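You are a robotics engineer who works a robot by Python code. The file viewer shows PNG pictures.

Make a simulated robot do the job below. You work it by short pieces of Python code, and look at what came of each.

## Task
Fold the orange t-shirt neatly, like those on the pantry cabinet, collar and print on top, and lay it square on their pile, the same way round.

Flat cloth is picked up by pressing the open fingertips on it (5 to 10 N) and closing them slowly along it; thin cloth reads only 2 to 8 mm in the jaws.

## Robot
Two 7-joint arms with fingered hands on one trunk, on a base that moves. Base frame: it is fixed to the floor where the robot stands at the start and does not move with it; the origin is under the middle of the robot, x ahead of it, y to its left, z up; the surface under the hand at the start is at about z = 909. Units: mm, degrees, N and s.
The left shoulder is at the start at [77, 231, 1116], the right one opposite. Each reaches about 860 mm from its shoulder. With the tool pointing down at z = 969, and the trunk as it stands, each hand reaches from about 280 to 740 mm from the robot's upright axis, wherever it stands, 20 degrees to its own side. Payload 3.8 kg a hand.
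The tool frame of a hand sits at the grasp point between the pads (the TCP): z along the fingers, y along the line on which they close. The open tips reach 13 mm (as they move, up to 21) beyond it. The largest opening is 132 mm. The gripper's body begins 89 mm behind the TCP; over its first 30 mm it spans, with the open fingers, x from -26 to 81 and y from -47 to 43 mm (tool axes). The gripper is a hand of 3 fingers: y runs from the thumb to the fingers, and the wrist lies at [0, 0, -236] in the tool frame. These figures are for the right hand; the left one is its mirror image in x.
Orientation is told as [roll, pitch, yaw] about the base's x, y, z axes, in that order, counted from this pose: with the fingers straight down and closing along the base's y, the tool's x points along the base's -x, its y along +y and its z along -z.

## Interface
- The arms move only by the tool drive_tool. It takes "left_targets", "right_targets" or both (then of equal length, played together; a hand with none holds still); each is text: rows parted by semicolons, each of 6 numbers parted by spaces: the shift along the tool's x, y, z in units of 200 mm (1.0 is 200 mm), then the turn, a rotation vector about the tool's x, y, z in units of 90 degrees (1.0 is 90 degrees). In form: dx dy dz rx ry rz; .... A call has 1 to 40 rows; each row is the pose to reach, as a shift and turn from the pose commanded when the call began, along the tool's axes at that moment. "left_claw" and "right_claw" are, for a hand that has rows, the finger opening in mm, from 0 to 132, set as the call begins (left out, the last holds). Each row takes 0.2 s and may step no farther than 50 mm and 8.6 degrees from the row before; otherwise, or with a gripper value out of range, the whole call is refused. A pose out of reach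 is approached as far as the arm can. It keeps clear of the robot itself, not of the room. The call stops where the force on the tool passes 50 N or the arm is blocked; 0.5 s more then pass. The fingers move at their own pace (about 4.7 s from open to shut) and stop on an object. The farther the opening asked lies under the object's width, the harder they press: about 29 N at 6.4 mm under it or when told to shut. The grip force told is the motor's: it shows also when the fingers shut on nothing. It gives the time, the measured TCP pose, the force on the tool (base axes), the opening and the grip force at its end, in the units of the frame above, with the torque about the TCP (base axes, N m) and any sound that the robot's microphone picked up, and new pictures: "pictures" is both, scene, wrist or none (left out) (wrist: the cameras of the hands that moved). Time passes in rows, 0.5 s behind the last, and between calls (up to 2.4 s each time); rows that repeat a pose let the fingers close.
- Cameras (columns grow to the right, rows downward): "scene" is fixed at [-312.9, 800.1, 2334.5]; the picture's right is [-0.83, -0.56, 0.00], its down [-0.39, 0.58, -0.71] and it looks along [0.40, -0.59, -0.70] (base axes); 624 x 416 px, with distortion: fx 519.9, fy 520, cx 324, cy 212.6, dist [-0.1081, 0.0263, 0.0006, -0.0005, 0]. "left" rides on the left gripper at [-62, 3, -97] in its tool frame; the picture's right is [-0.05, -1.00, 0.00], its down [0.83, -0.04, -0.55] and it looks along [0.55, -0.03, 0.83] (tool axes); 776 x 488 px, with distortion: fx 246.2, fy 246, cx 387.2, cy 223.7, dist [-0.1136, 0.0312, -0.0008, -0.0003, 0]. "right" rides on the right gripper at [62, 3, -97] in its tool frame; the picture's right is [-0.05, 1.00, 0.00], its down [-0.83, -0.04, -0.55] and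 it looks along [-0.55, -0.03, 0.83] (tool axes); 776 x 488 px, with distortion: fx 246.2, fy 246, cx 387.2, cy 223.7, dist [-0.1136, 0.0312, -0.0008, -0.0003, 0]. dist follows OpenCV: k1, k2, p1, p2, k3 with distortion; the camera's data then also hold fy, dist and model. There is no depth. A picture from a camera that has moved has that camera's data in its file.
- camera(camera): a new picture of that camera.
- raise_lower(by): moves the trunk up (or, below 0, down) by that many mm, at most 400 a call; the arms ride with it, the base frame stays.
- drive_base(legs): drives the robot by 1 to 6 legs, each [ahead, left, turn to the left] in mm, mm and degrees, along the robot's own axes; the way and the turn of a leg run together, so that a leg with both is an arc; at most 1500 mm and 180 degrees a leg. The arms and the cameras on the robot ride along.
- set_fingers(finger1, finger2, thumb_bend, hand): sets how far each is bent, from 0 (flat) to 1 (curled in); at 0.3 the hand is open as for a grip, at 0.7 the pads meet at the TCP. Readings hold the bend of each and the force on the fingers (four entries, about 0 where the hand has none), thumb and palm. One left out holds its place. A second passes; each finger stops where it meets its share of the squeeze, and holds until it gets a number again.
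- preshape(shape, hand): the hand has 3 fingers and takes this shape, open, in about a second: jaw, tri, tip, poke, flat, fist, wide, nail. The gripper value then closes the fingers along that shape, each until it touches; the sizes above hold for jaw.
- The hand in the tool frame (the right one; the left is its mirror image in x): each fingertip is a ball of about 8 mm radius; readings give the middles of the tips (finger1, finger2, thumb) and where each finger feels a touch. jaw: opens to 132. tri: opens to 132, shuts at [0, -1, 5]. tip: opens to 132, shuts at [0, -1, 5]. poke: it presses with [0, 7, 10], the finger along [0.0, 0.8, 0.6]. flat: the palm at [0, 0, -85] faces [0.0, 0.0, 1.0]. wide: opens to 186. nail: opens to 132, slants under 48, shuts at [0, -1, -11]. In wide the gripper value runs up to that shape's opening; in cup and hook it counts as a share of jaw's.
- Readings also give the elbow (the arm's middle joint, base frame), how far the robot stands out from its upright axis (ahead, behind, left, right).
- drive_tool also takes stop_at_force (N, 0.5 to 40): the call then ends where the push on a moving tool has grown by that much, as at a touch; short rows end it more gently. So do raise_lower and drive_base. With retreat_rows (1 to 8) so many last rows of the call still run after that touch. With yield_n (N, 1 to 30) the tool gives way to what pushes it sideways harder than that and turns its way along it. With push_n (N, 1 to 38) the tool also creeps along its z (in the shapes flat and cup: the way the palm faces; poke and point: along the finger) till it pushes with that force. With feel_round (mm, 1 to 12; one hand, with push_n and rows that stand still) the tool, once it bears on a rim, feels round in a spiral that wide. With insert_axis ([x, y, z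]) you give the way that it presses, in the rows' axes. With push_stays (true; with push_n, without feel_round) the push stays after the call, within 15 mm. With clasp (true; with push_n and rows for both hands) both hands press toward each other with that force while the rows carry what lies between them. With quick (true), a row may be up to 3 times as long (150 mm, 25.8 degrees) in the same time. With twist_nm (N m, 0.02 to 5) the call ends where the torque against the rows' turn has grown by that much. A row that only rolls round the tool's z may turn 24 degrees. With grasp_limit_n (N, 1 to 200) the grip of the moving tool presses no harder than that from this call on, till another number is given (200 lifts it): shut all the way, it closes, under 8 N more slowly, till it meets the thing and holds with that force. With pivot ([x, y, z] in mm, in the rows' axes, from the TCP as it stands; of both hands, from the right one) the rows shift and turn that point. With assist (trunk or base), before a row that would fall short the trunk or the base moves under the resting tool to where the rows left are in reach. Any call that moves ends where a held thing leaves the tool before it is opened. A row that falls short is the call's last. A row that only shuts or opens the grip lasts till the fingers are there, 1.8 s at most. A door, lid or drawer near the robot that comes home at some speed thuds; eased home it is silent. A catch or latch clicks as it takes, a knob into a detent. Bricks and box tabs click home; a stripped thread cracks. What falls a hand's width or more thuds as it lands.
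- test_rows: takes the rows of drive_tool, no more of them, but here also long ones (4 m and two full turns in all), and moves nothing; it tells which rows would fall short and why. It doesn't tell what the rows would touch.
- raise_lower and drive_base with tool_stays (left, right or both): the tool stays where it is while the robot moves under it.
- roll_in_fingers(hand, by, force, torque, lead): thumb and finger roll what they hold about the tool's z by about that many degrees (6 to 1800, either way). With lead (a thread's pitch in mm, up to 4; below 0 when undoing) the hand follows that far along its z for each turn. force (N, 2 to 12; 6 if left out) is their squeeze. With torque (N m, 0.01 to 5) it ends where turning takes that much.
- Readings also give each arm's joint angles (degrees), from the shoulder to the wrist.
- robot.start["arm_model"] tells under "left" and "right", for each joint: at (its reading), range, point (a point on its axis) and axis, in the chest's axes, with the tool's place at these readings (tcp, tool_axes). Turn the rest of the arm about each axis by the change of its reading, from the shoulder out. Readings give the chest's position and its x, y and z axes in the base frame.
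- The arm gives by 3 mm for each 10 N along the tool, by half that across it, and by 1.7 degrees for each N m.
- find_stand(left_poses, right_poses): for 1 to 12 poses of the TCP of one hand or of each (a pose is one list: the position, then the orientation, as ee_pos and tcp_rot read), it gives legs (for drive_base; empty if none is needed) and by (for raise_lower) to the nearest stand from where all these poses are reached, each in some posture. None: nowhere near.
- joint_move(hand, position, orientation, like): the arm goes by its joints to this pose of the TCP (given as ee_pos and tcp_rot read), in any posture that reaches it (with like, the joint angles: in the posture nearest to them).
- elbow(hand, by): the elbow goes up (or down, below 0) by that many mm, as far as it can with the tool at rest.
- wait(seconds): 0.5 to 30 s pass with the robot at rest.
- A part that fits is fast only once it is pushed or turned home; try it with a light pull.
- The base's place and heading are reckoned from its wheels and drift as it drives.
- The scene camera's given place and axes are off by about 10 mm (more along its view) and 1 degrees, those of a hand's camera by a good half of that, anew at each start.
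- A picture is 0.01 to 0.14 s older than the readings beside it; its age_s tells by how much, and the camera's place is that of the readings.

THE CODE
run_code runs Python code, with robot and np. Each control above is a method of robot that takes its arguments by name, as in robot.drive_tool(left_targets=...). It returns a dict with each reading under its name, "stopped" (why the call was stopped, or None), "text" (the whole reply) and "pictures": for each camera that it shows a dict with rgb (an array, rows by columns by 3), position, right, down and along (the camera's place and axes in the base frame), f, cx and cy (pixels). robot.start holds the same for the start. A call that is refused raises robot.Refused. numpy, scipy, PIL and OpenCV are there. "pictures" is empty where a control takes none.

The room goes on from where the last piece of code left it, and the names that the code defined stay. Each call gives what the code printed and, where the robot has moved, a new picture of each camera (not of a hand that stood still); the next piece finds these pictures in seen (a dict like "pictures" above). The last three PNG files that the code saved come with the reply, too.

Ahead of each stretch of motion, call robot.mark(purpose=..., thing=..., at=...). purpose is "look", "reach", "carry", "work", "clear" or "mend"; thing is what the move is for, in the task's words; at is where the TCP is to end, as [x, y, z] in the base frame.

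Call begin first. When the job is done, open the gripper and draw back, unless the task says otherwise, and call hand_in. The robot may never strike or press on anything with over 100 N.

Request:
begin()

```text
The code runs in /workdir/runs/start0.
time_s: 0.0
left_ee_pos: [427.6, 413.7, 1108.7]
left_tcp_rot: [0.4, 0.3, 0.4]
left_force: [0.0, 0.0, 0.0]
left_moment: [0.0, 0.0, 0.0]
left_opening: 132.0
left_finger_force: 0.1
left_shape: jaw
left_bend: [0.3, 0.3, 0.3]
left_finger forces: [0.0, 0.0, 0.0, 0.0, 0.0, 0.0]
left_fingertips: [[-11.5, 73.6, 4.6], [11.8, 73.9, 4.4], [-0.1, -74.7, 4.1]]
left_joint angles: [157.9, 100.2, -107.8, 96.5, -66.3, 109.1, -62.2]
left_elbow: [170.0, 515.9, 1238.0]
right_ee_pos: [478.4, -41.7, 1111.4]
right_tcp_rot: [0.1, 0.0, 0.1]
right_force: [0.0, 0.0, 0.0]
right_moment: [0.0, 0.0, 0.0]
right_opening: 132.0
right_finger_force: 0.0
right_shape: jaw
right_bend: [0.3, 0.3, 0.3]
right_finger forces: [0.1, 0.0, 0.0, 0.0, 0.1, 0.0]
right_fingertips: [[12.9, 74.8, 5.7], [-11.8, 74.1, 5.4], [-0.1, -74.8, 4.4]]
right_joint angles: [152.8, 49.1, -98.2, 84.0, -50.5, 91.9, 152.4]
right_elbow: [321.0, -294.8, 1319.0]
trunk travel left (down, up): [-393.0, 88.0]
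robot x, y, heading: [0.3, -0.7, 0.3]
stands out: [530.0, 280.0, 590.0, 370.0]
chest position: [35.8, -0.2, 1093.6]
chest axes: [[0.9087, 0.0, -0.4174], [0.0, 1.0, 0.0], [0.4174, 0.0, 0.9087]]
at 0 s; pictures: scene, right, left
```

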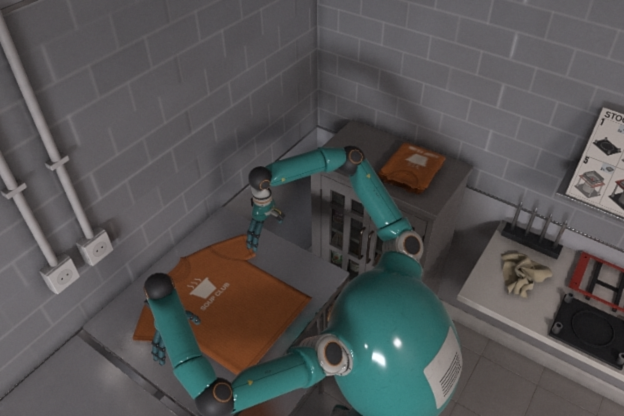

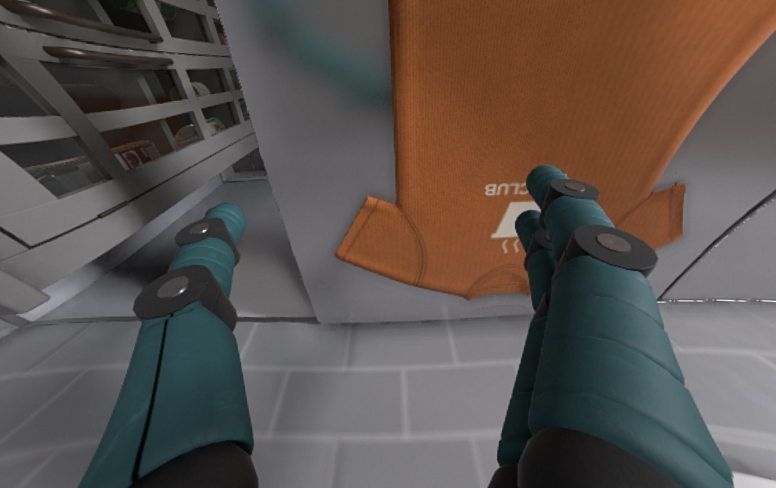

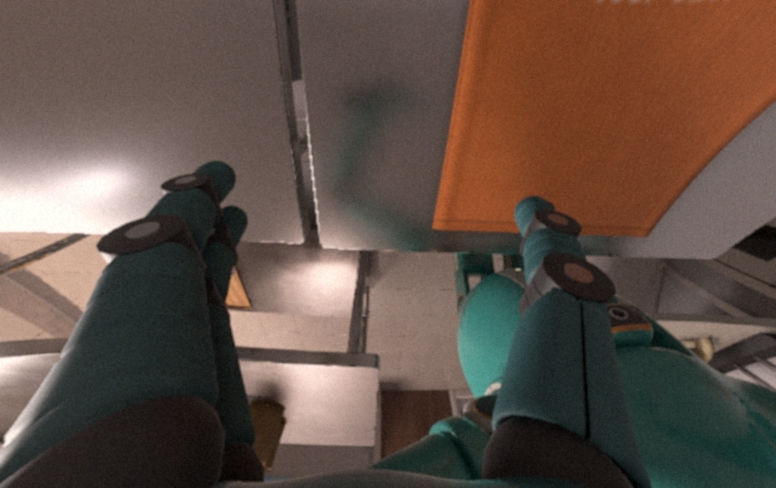

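```python
import cv2, json
from PIL import Image
S=robot.start
print(S.keys())
for k,v in S['pictures'].items():
    print(k,{a:(b if a!='rgb' else b.shape) for a,b in v.items()})
sc=S['pictures']['scene']['rgb']
Image.fromarray(sc).resize((1872,1248),Image.BICUBIC).save('scene0.png')
Image.fromarray(sc[120:220,350:480]).resize((1300,1000),Image.BICUBIC).save('pile0.png')
Image.fromarray(sc[200:400,100:360]).resize((1560,1200),Image.BICUBIC).save('shirt0.png')
print(S['arm_model'])
```

```text
dict_keys(['stopped', 'text', 'time_s', 'left_ee_pos', 'left_tcp_rot', 'left_force', 'left_moment', 'left_opening', 'left_finger_force', 'left_shape', 'left_bend', 'left_finger forces', 'left_fingertips', 'left_joint angles', 'left_elbow', 'right_ee_pos', 'right_tcp_rot', 'right_force', 'right_moment', 'right_opening', 'right_finger_force', 'right_shape', 'right_bend', 'right_finger forces', 'right_fingertips', 'right_joint angles', 'right_elbow', 'trunk travel left (down, up)', 'robot x, y, heading', 'stands out', 'chest position', 'chest axes', 'pictures', 'arm_model'])
scene {'position': array([-312.9,  800.1, 2334.5]), 'right': array([-0.8262, -0.5634,  0.    ]), 'down': array([-0.3942,  0.5781, -0.7144]), 'along': array([ 0.4025, -0.5902, -0.6997]), 'f': 519.9, 'cx': 324.0, 'cy': 212.6, 'fy': 520.0, 'dist': array([-0.1081,  0.0263,  0.0006, -0.0005,  0.    ]), 'model': 'radial', 'age_s': 0.034, 'rgb': (416, 624, 3)}
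right {'position': array([ 415.5,  -38.1, 1209.2]), 'right': array([ 5.060e-02,  9.988e-01, -5.000e-04]), 'down': array([ 0.8305, -0.0418,  0.5554]), 'along': array([ 0.5546, -0.0285, -0.8316]), 'f': 246.2, 'cx': 387.2, 'cy': 223.7, 'fy': 246.0, 'dist': array([-0.1136,  0.0312, -0.0008, -0.0003,  0.    ]), 'model': 'radial', 'age_s': 0.039, 'rgb': (488, 776, 3)}
left {'position': array([ 489.5,  416.6, 1207.2]), 'right': array([ 0.0573, -0.9984, -0.0047]), 'down': array([-0.828 , -0.0501,  0.5585]), 'along': array([-0.5579, -0.0282, -0.8295]), 'f': 246.2, 'cx': 387.2, 'cy': 223.7, 'fy': 246.0, 'dist': array([-0.1136,  0.0312, -0.0008, -0.0003,  0.    ]), 'model': 'radial', 'age_s': 0.031, 'rgb': (488, 776, 3)}
{'left': {'at': [157.93, 100.23, -107.84, 96.53, -66.27, 109.14, -62.21], 'range': [[-66.0, 170.0], [-23.0, 147.0], [-147.0, 147.0], [2.0, 144.0], [-164.0, 164.0], [-115.0, 115.0], [-172.0, 172.0]], 'point': [[20.0, 173.9, 0.0], [27.7, 231.3, 37.5], [32.1, 319.8, 76.3], [61.2, 516.4, 187.2], [124.7, 500.6, 262.5], [252.1, 412.2, 392.5], [274.8, 412.6, 342.4]], 'axis': [[0.0, -0.9553, -0.2955], [-0.9268, -0.111, 0.3589], [-0.0455, -0.9152, -0.4006], [0.7679, 0.2244, -0.5999], [-0.6296, 0.4367, -0.6426], [0.4168, 0.8878, 0.195], [-0.413, -0.0061, 0.9107]], 'slides': [False, False, False, False, False, False, False], 'tcp': [349.7, 413.7, 177.2], 'tool_axes': [[-0.9107, -0.0068, -0.413], [-0.0087, 1.0, 0.0028], [0.413, 0.0061, -0.9107]]}, 'right': {'at': [152.77, 49.05, -98.23, 84.03, -50.49, 91.89, 152.39], 'range': [[-66.0, 170.0], [-23.0, 147.0], [-147.0, 147.0], [2.0, 144.0], [-164.0, 164.0], [-115.0, 115.0], [-172.0, 172.0]], 'point': [[20.0, -173.9, 0.0], [29.3, -231.5, 36.8], [66.9, -258.7, 121.7], [165.5, -294.9, 323.6], [214.3, -221.6, 370.3], [296.2, -42.2,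 415.5], [319.2, -42.1, 365.5]], 'axis': [[0.0, -0.9553, 0.2955], [0.8892, -0.1352, -0.4371], [0.3886, -0.2812, 0.8775], [-0.8454, 0.2699, 0.4609], [0.4048, 0.8867, 0.2234], [-0.8066, 0.4614, -0.3695], [0.417, 0.0013, -0.9089]], 'slides': [False, False, False, False, False, False, False], 'tcp': [394.8, -41.9, 200.7], 'tool_axes': [[-0.9089, -0.0024, -0.417], [-0.0027, 1.0, 0.0002], [0.417, 0.0013, -0.9089]]}}
at 0 s; pictures: scene0.png, pile0.png, shirt0.png
```

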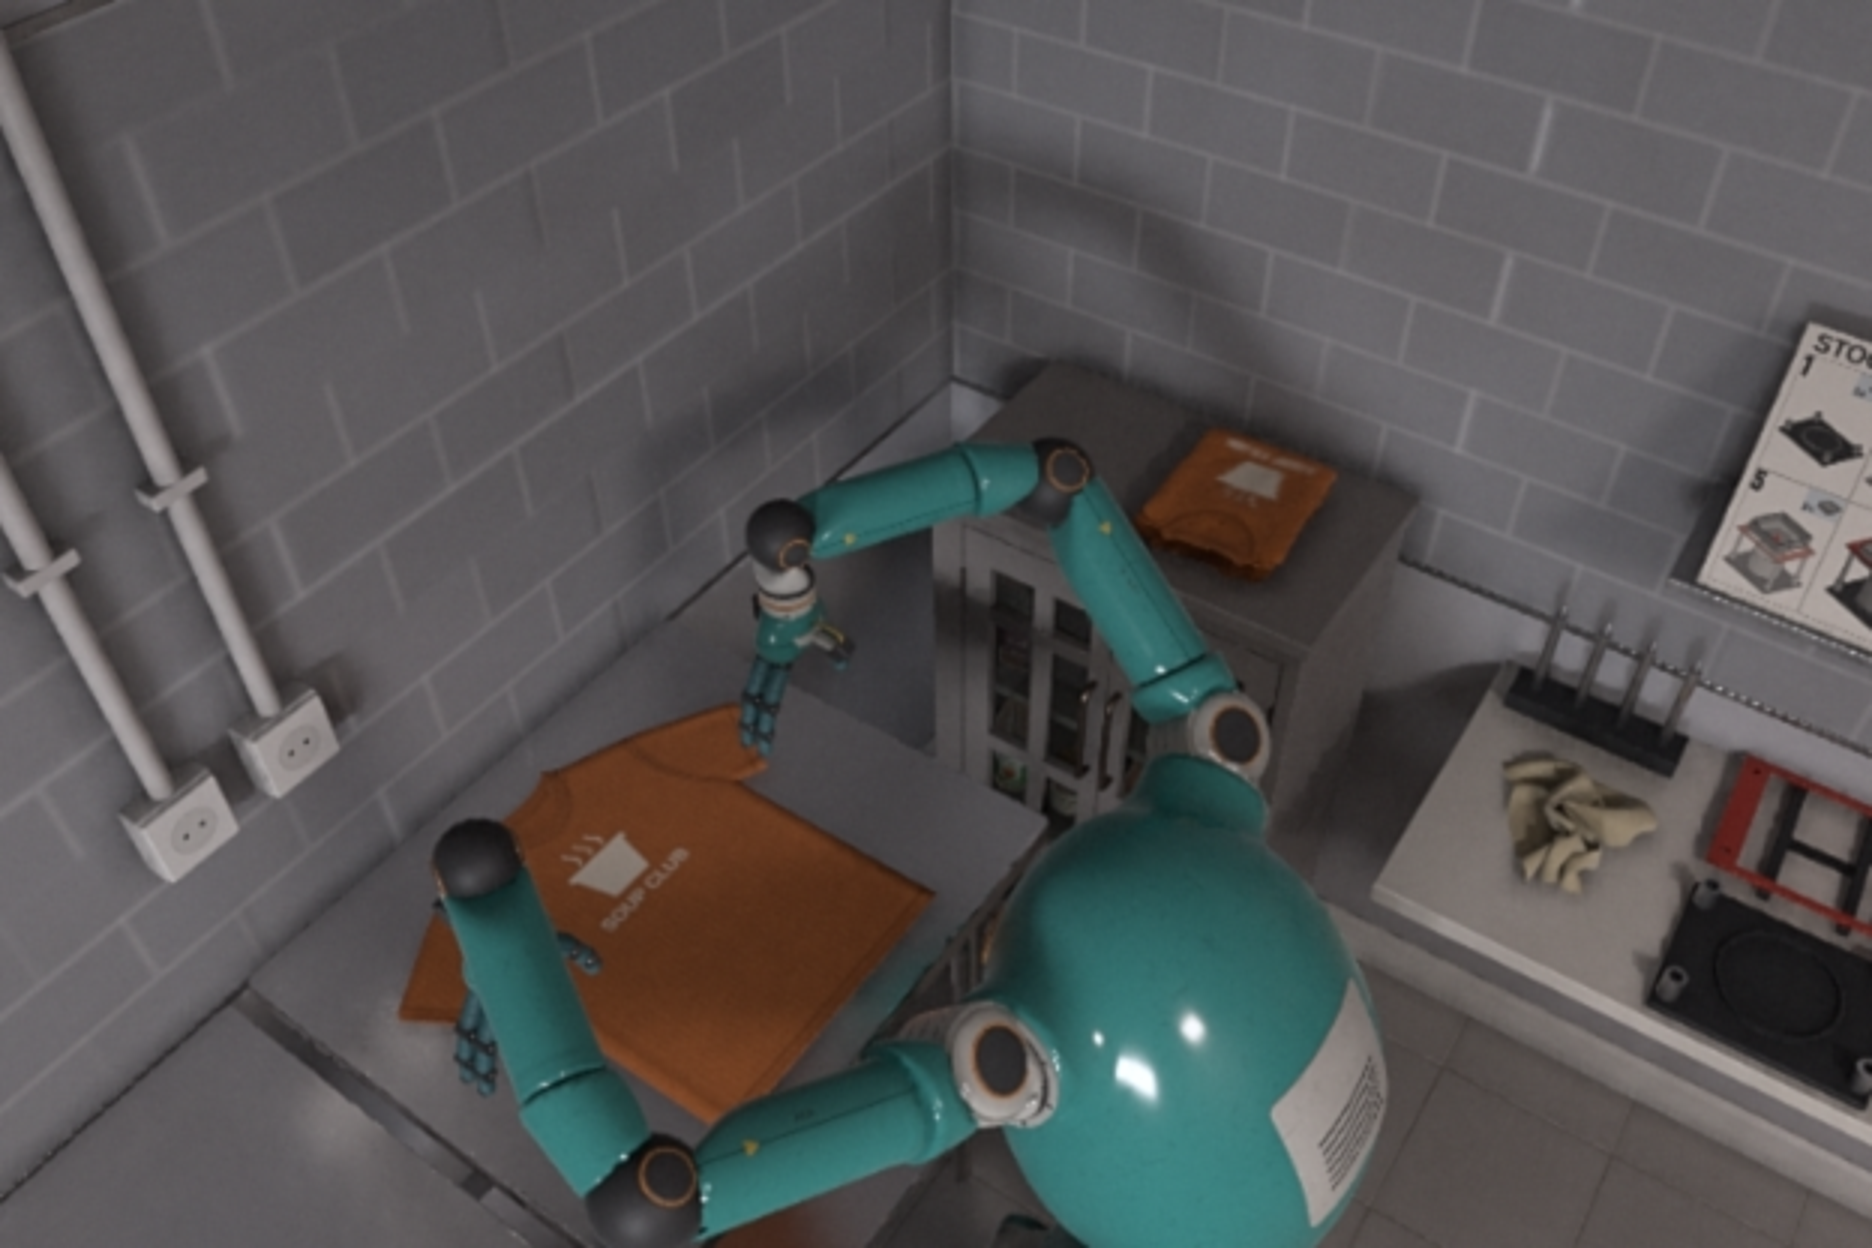

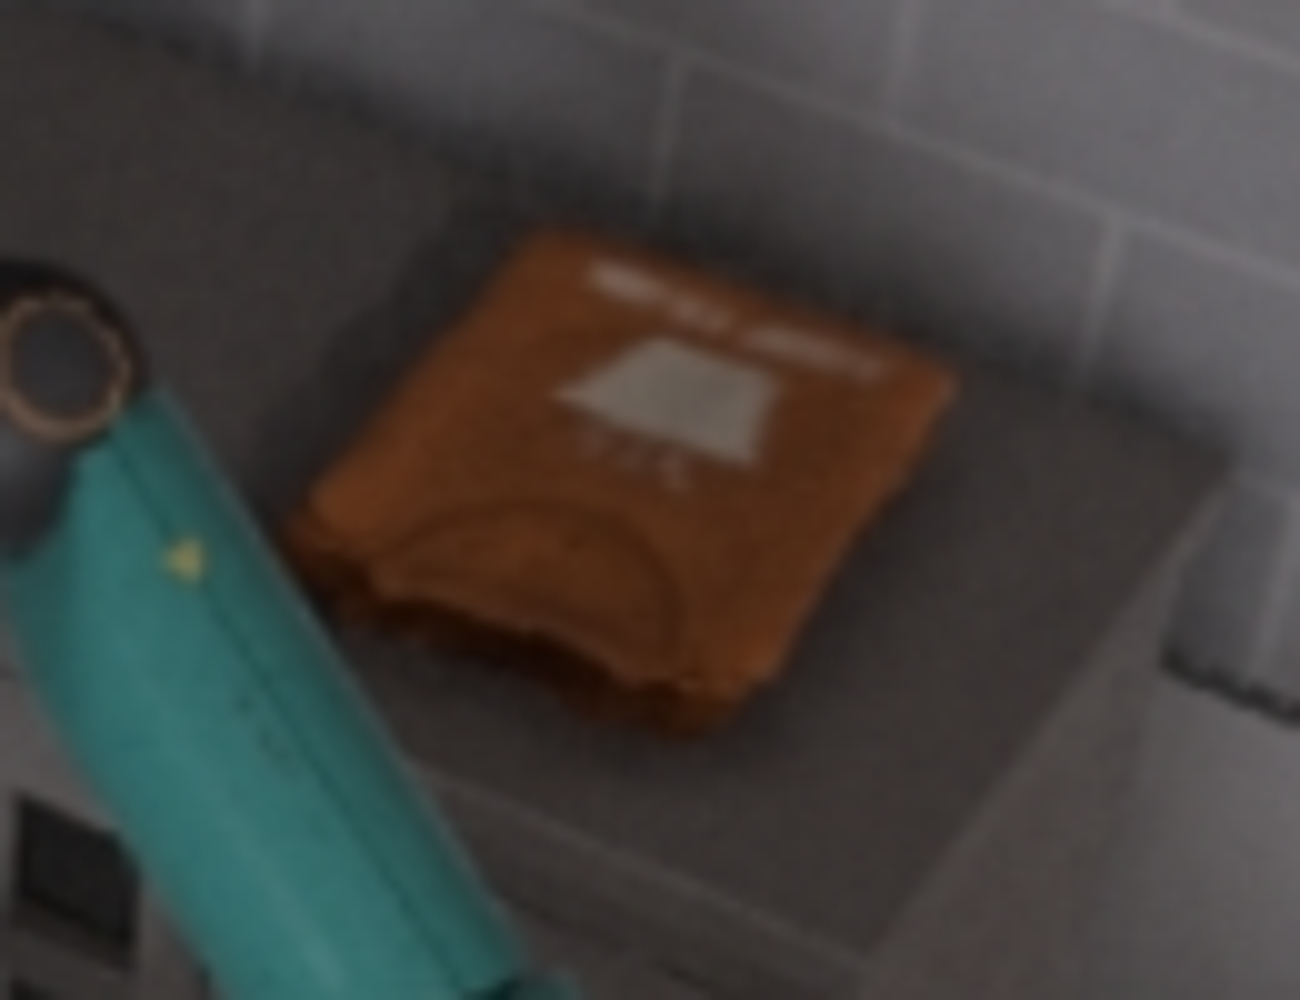

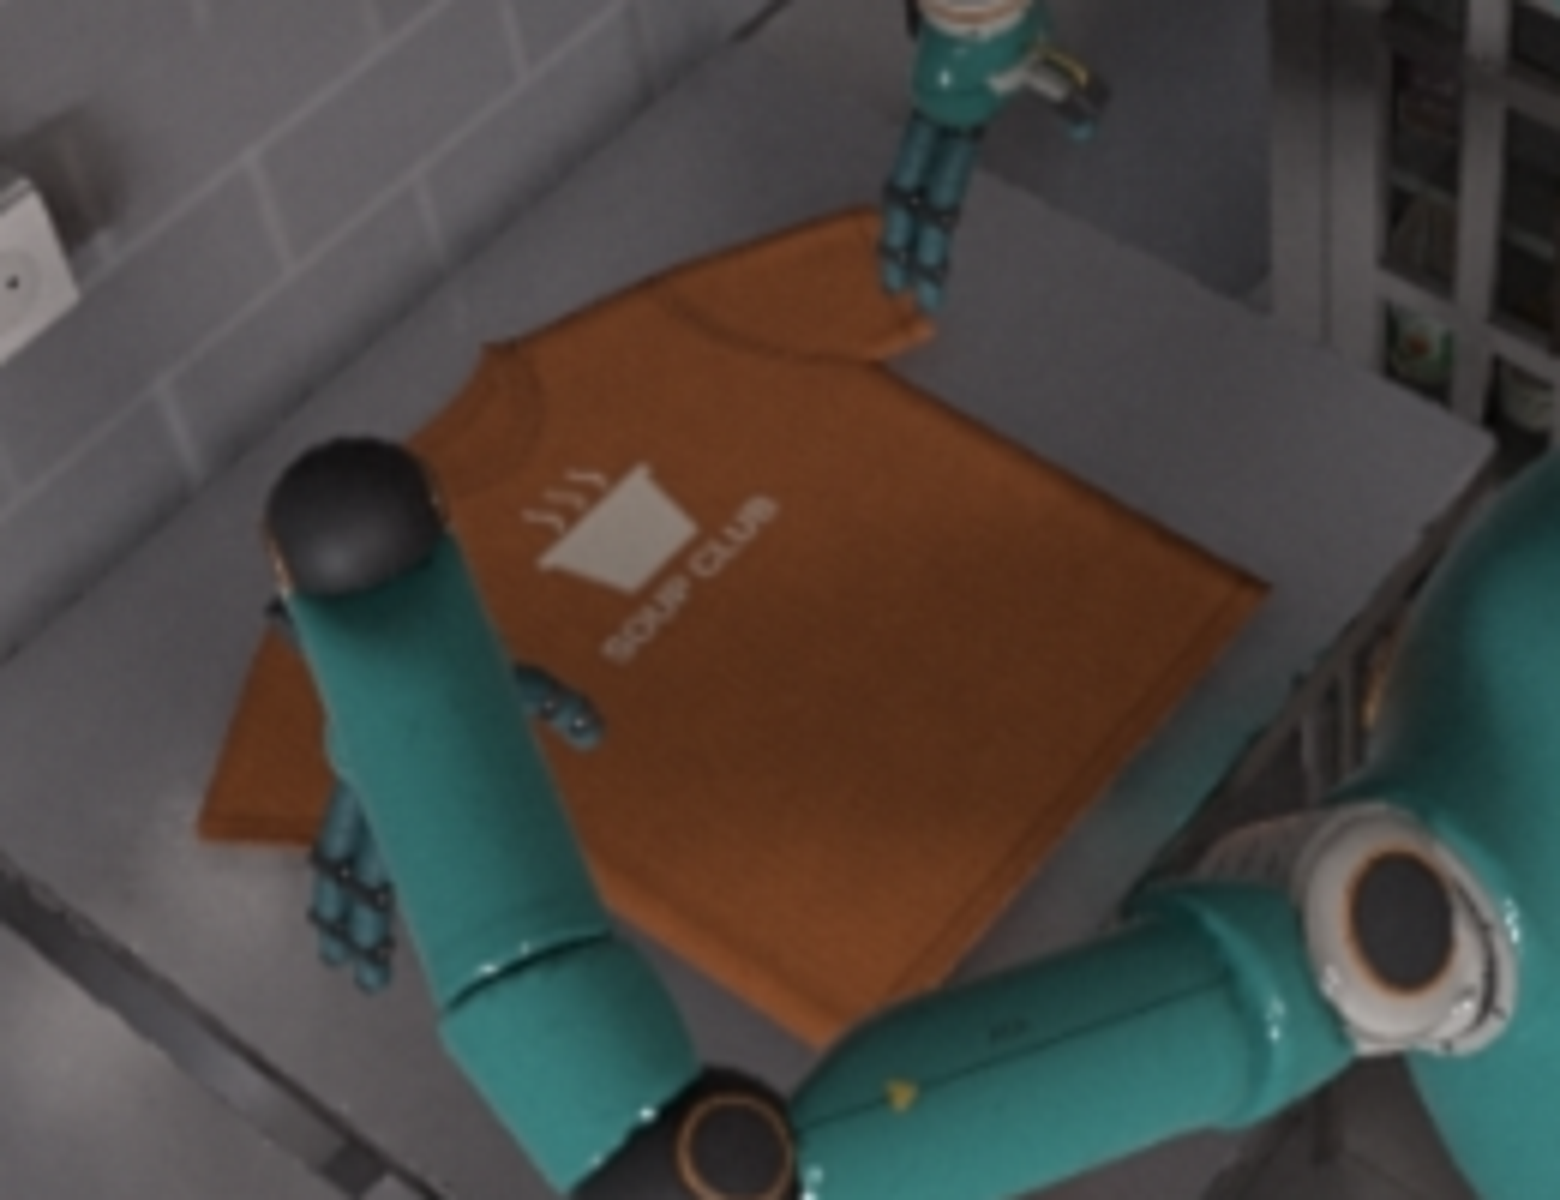

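```python
from PIL import ImageDraw
def Kof(c): return np.array([[c['f'],0,c['cx']],[0,c['fy'],c['cy']],[0,0,1.]])
def Rof(c): return np.array([c['right'],c['down'],c['along']],float)
def ray(c,u,v):
    p=cv2.undistortPointsIter(np.array([[[u,v]]],float),Kof(c),np.array(c['dist'],float),None,None,(cv2.TERM_CRITERIA_COUNT|cv2.TERM_CRITERIA_EPS,100,1e-9))[0,0]
    d=Rof(c).T@np.array([p[0],p[1],1.]); return d/np.linalg.norm(d)
def bp(c,u,v,z):
    d=ray(c,u,v); o=np.array(c['position'],float); return o+d*(z-o[2])/d[2]
def proj(c,P):
    P=np.asarray(P,float); q=(P-np.array(c['position']))@Rof(c).T
    x=q[...,0]/q[...,2]; y=q[...,1]/q[...,2]; k1,k2,p1,p2,k3=c['dist']; r2=x*x+y*y
    f=1+k1*r2+k2*r2**2+k3*r2**3
    xd=x*f+2*p1*x*y+p2*(r2+2*x*x); yd=y*f+p1*(r2+2*y*y)+2*p2*x*y
    u=c['f']*xd+c['cx']; v=c['fy']*yd+c['cy']
    u=np.where(q[...,2]>1,u,-1e4)
    return np.stack([u,v],-1)
def ortho(c,z,x0,x1,y0,y1,s=1.0,grid=50,gain=1.0):
    # image up = +x, left = +y
    xs=np.arange(x1,x0,-1/s); ys=np.arange(y1,y0,-1/s)
    X,Y=np.meshgrid(xs,ys,indexing='ij')
    uv=proj(c,np.stack([X,Y,np.full_like(X,z)],-1)).astype(np.float32)
    im=cv2.remap(np.ascontiguousarray(c['rgb']),uv[...,0],uv[...,1],cv2.INTER_CUBIC)
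    im=np.clip(im.astype(float)*gain,0,255).astype(np.uint8)
    I=Image.fromarray(im).convert('RGBA'); ov=Image.new('RGBA',I.size,(0,0,0,0)); d=ImageDraw.Draw(ov)
    if grid:
        for x in np.arange(np.ceil(x0/grid)*grid,x1,grid):
            r=(x1-x)*s; d.line([(0,r),(I.size[0],r)],fill=(255,255,255,110 if x%(2*grid)==0 else 45)); d.text((2,r+1),str(int(x)),fill=(255,255,0,255))
        for y in np.arange(np.ceil(y0/grid)*grid,y1,grid):
            cc=(y1-y)*s; d.line([(cc,0),(cc,I.size[1])],fill=(255,255,255,110 if y%(2*grid)==0 else 45)); d.text((cc+2,2),str(int(y)),fill=(0,255,255,255))
    return Image.alpha_composite(I,ov).convert('RGB')
P0=S['pictures']
for k in P0: ortho(P0[k],909,150,950,-350,650,1.3,gain=1.4).save(f'o_{k}.png')
```

```text
at 0 s; pictures: o_scene.png, o_right.png, o_left.png
```

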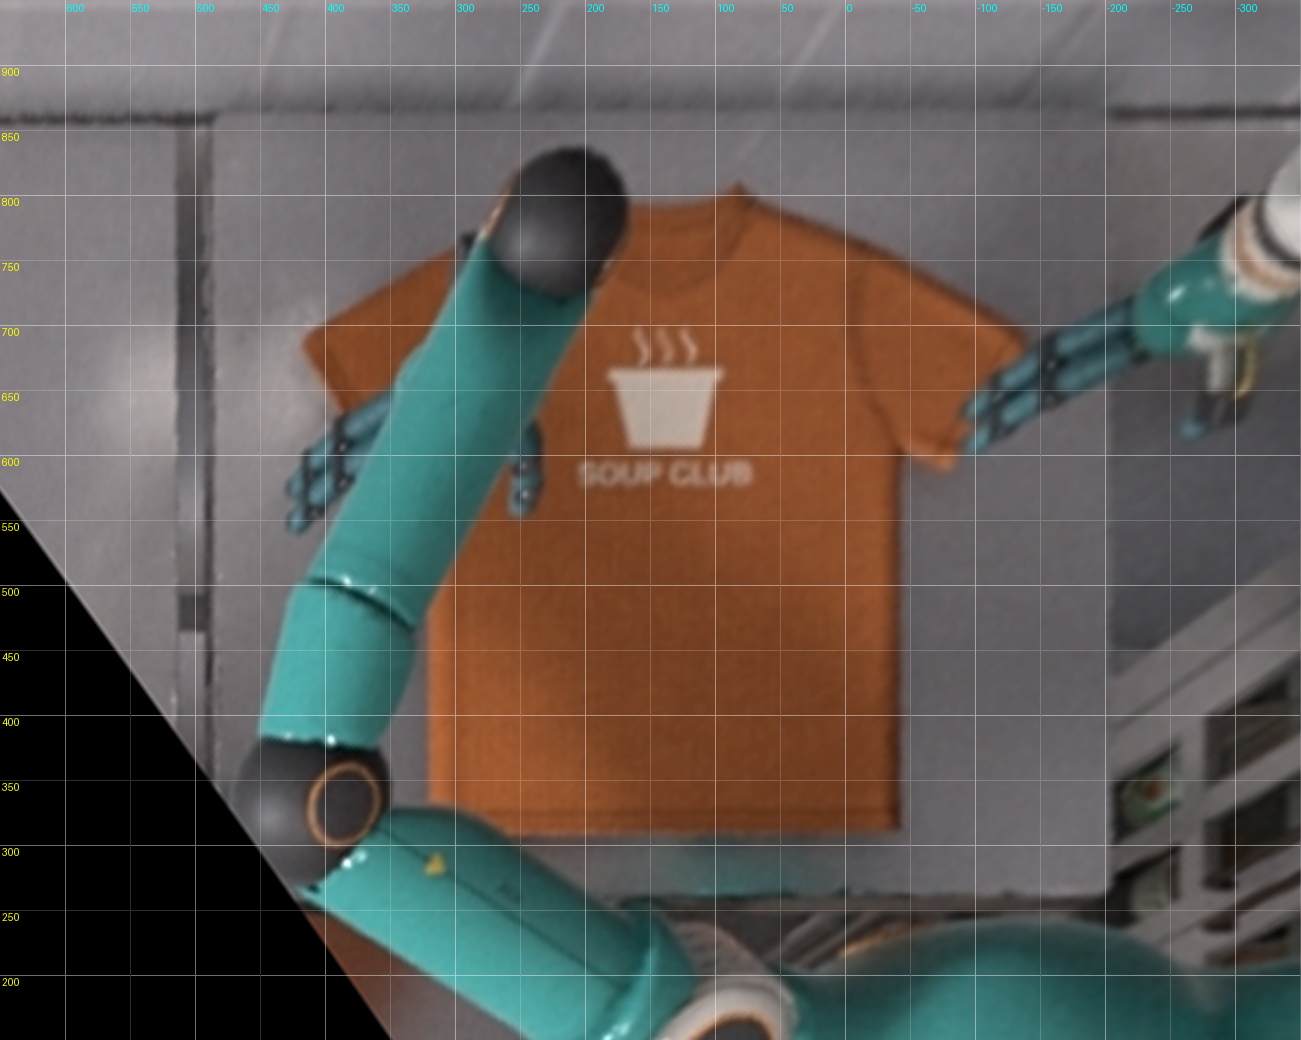

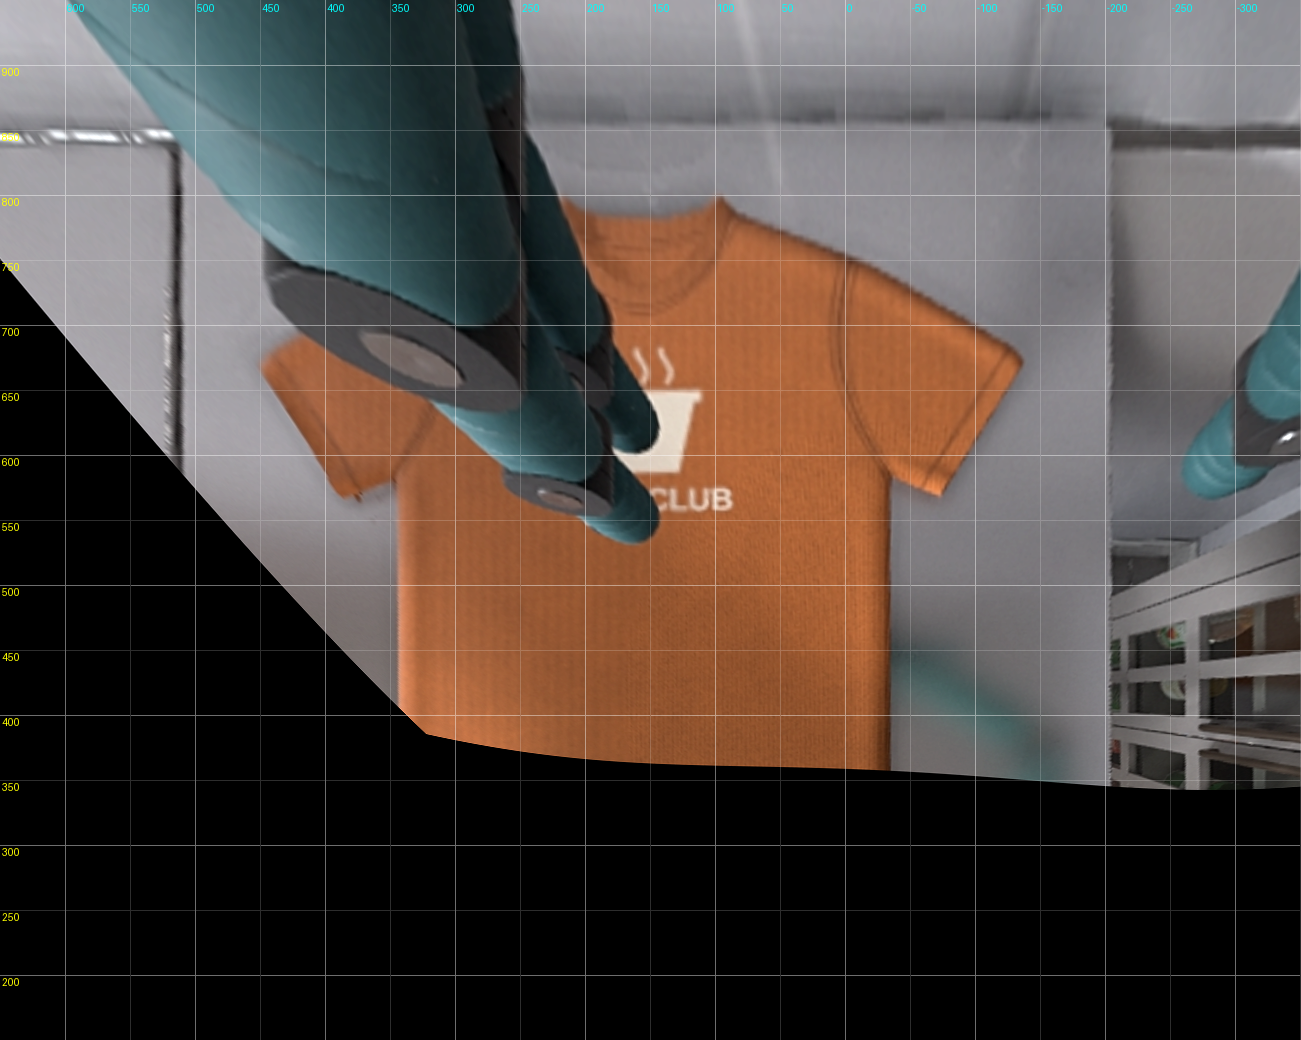

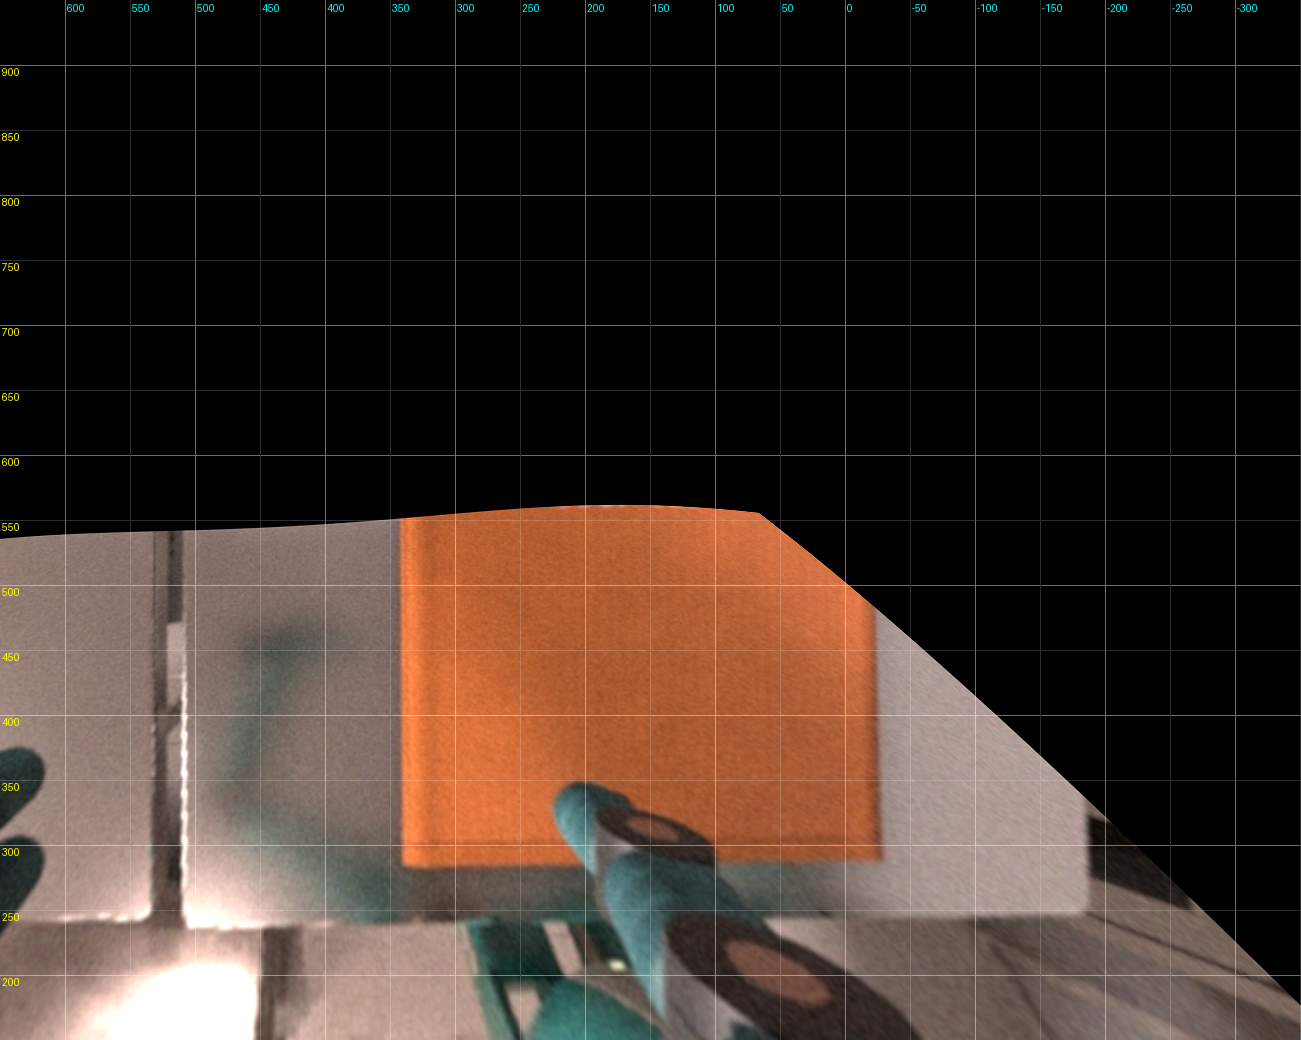

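```python
c=P0['scene']
# wall corner
for (u,v) in [(951/3,380/3),(951/3,200/3),(950/3,20/3)]:
    d=ray(c,u,v); o=c['position']; t=(865-o[0])/d[0]; print('corner',o+t*d)
for z in (950,1000,1050,1100,1150):
    print(z,[np.round(bp(c,u/3,v/3,z)[:2]) for u,v in [(1052,362),(1418,497),(1303,655),(945,515)]])
    print('   text',np.linalg.norm(bp(c,350+58.8-.5,120+27.2-.5,z)-bp(c,350+88.5-.5,120+36.7-.5,z)),'pot',np.linalg.norm(bp(c,350+55.5-.5,120+39.5-.5,z)-bp(c,350+75.6-.5,120+46.3-.5,z)))
Image.fromarray(P0['left']['rgb'][150:280,400:700]).resize((1800,780),Image.BICUBIC).save('a.png')
Image.fromarray(P0['right']['rgb'][170:330,320:560]).resize((1680,1120),Image.BICUBIC).save('b.png')
ortho(c,1050,-200,600,-950,-250,1.8,gain=1.8).save('c.png')
```

```text
corner [ 865.         -868.23493134  905.16056023]
corner [ 865.         -873.24120276 1219.24579246]
corner [ 865.         -875.10177278 1488.45908234]
950 [array([ 726., -944.]), array([ 123., -958.]), array([ 121., -577.]), array([ 651., -547.])]
   text 138.08751089791974 pot 92.03696440454141
1000 [array([ 689., -881.]), array([ 107., -894.]), array([ 106., -528.]), array([ 616., -498.])]
   text 133.1006018730761 pot 88.71313037043019
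1050 [array([ 651., -818.]), array([  91., -831.]), array([  90., -478.]), array([ 581., -450.])]
   text 128.11369284823246 pot 85.38929633631895
1100 [array([ 614., -755.]), array([  76., -767.]), array([  74., -428.]), array([ 546., -401.])]
   text 123.12678382338879 pot 82.06546230220762
1150 [array([ 576., -692.]), array([  60., -704.]), array([  59., -378.]), array([ 512., -352.])]
   text 118.13987479854521 pot 78.74162826809628
at 0 s; pictures: a.png, b.png, c.png
```

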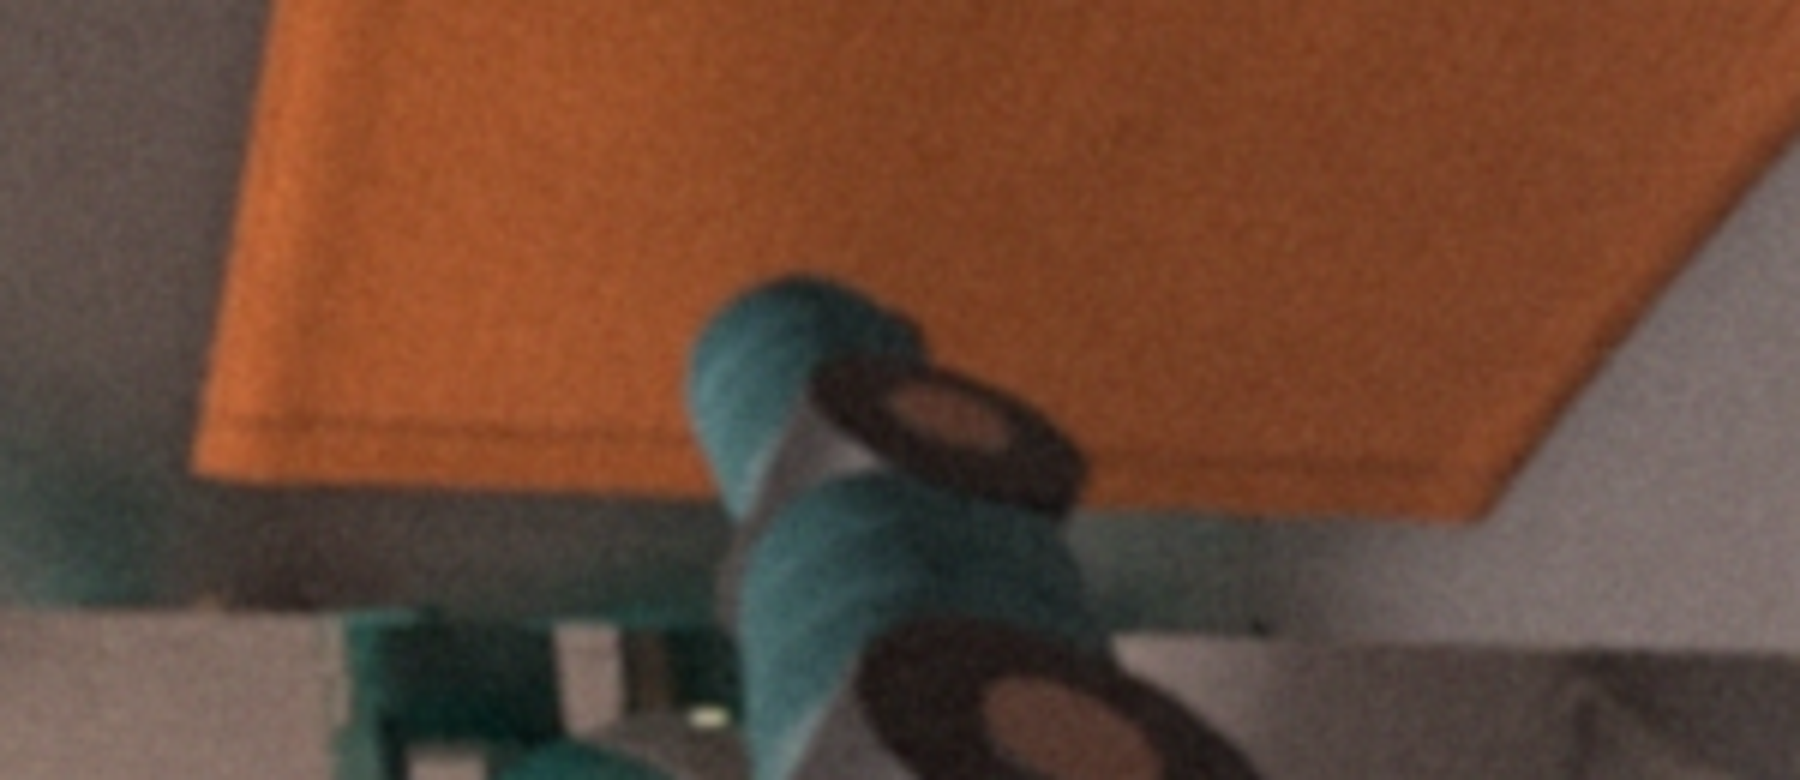

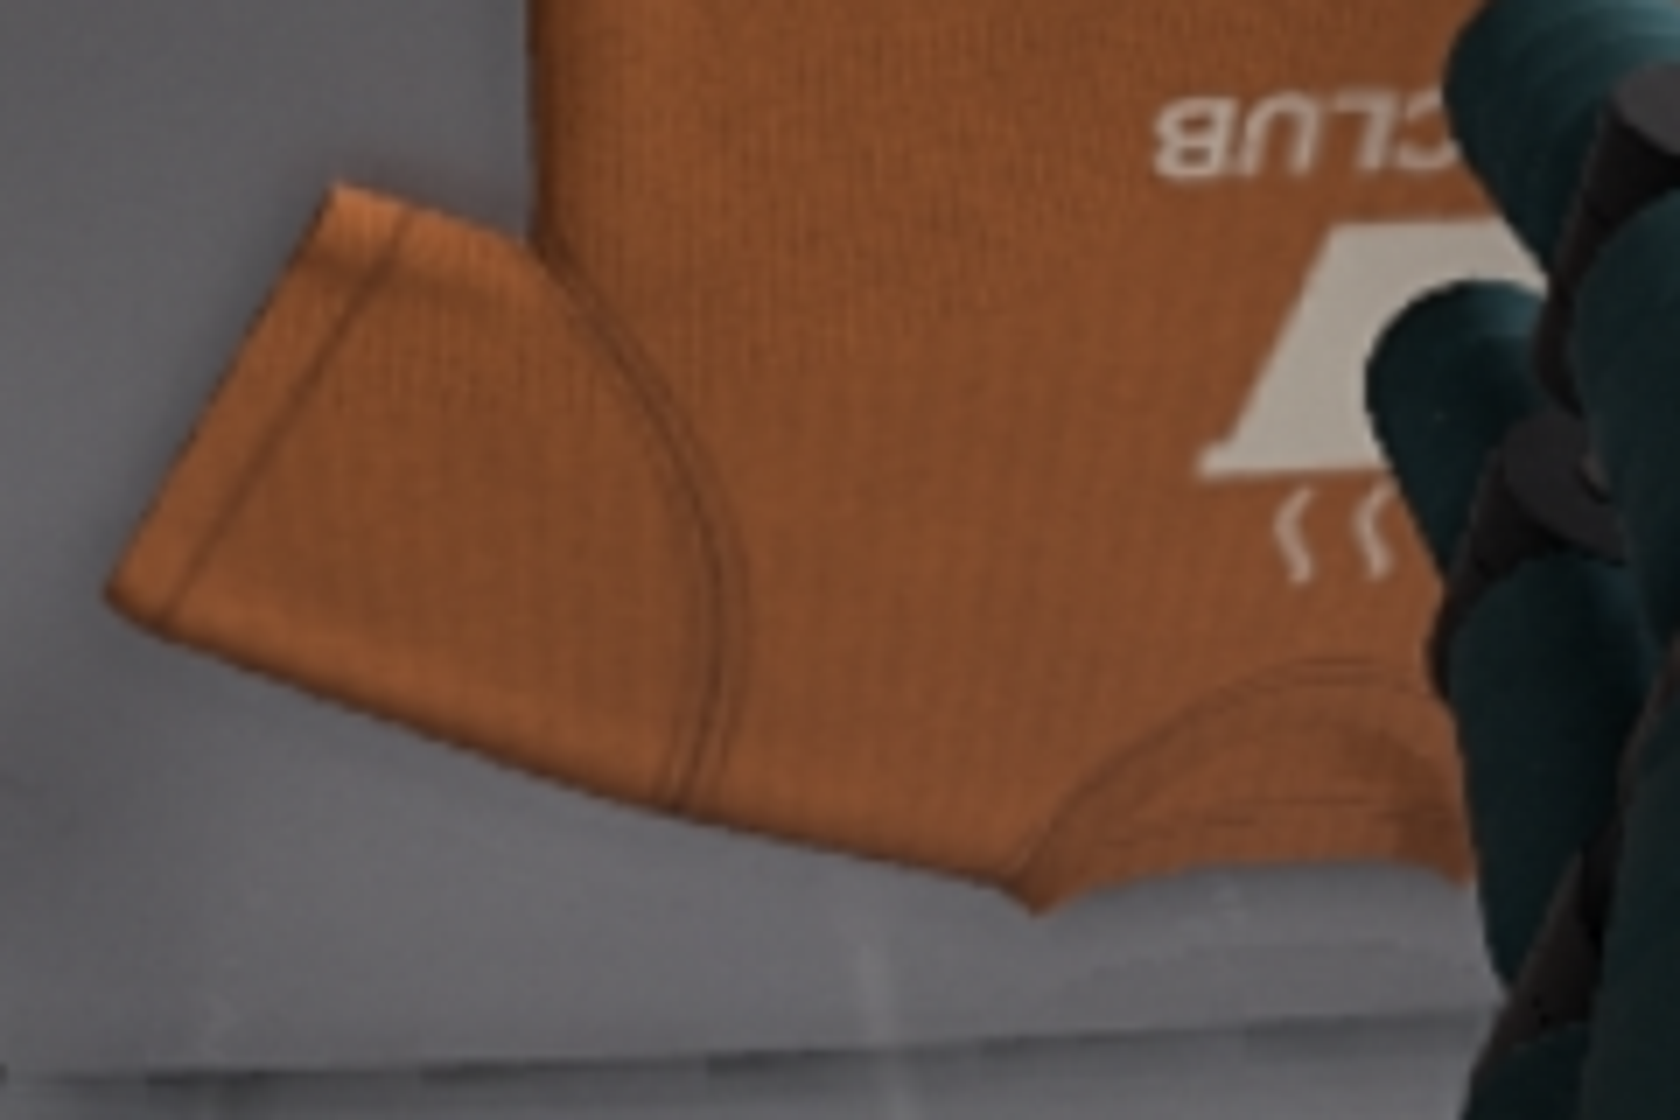

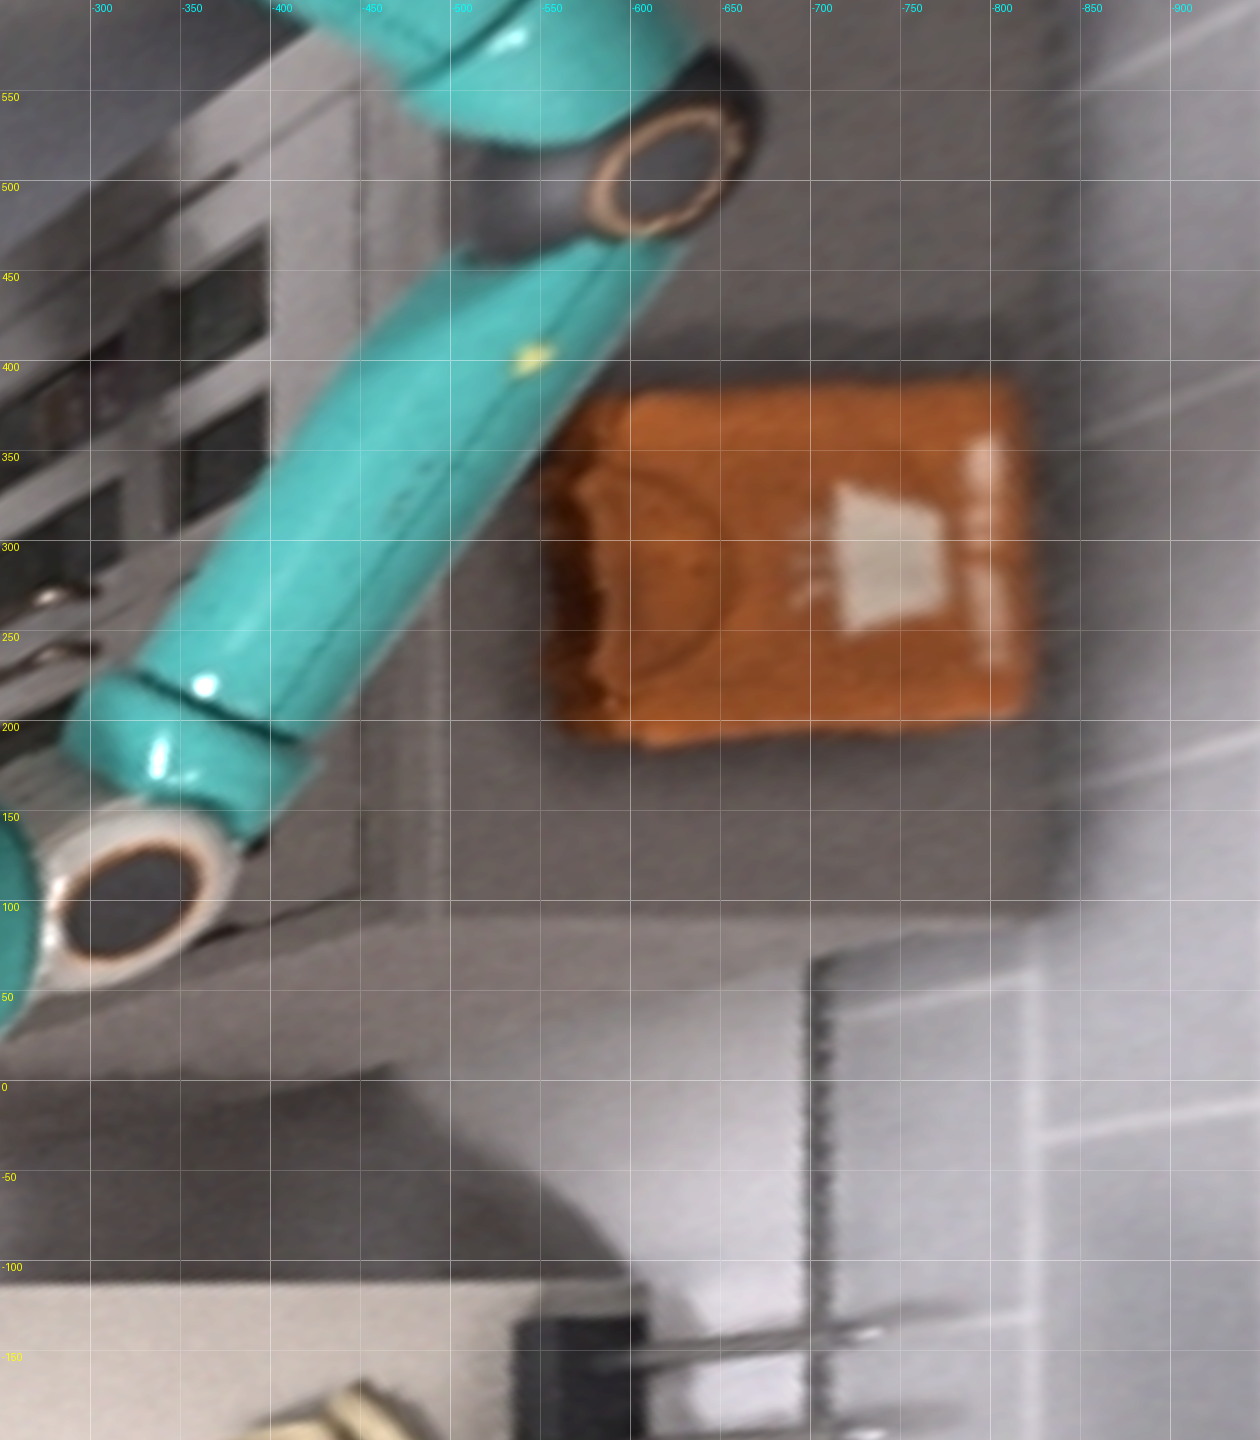

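```python
for yawL in (0,180):
  for yawR in (0,180):
    try:
        r=robot.find_stand(left_poses=[[765,61,921,0,0,yawL]],right_poses=[[302,61,921,0,0,yawR]]); print('Lfar',yawL,yawR,r.get('text') if isinstance(r,dict) else r)
        r=robot.find_stand(right_poses=[[765,61,921,0,0,yawR]],left_poses=[[302,61,921,0,0,yawL]]); print('Rfar',yawL,yawR,r.get('text') if isinstance(r,dict) else r)
    except Exception as e: print(e)
for x in (650,680,710,740,770):
    r=robot.find_stand(left_poses=[[x,80,921,0,0,0]],right_poses=[[x,-80,921,0,0,0]]); print(x,r['text'])
for (u,v) in [(310/3,690/3),(335/3,740/3),(205/3,770/3),(170/3,880/3),(275/3,795/3)]:
    d=ray(c,u,v); o=c['position']; t=(825-o[0])/d[0]; print('socket',np.round(o+t*d))
im=np.clip(P0['left']['rgb'][220:488,200:776].astype(float)*1.4,0,255).astype(np.uint8)
Image.fromarray(im).resize((1728,804),Image.BICUBIC).save('a.png')
im=np.clip(P0['scene']['rgb'][250:416,240:624].astype(float)*2,0,255).astype(np.uint8)
Image.fromarray(im).resize((1920,830),Image.BICUBIC).save('b.png')
```

```text
Lfar 0 0 legs: [[0.0, 150.0, 0.0], [0.0, 0.0, -60.0]]
by: 0.0
Rfar 0 0 legs: [[75.0, 75.0, 0.0], [0.0, 0.0, 30.0]]
by: 0.0
Lfar 0 180 legs: [[75.0, 75.0, 0.0], [0.0, 0.0, -30.0]]
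by: 0.0
Rfar 0 180 legs: [[75.0, 75.0, 0.0], [0.0, 0.0, 30.0]]
by: 0.0
Lfar 180 0 legs: [[0.0, 150.0, 0.0], [0.0, 0.0, -60.0]]
by: 0.0
Rfar 180 0 legs: [[75.0, 150.0, 0.0], [0.0, 0.0, 15.0]]
by: 0.0
Lfar 180 180 legs: [[75.0, 75.0, 0.0], [0.0, 0.0, -30.0]]
by: 0.0
Rfar 180 180 legs: [[75.0, 150.0, 0.0], [0.0, 0.0, 15.0]]
by: 0.0
650 legs: [[75.0, 75.0, 0.0]]
by: 0.0
680 legs: [[75.0, 75.0, 0.0]]
by: 0.0
710 legs: None
by: None
740 legs: None
by: None
770 legs: None
by: None
socket [ 825.  302. 1231.]
socket [ 825.  298. 1153.]
socket [ 825.  430. 1231.]
socket [ 825.  508. 1143.]
socket [ 825.  379. 1144.]
at 0 s; pictures: scene, a.png, b.png
```

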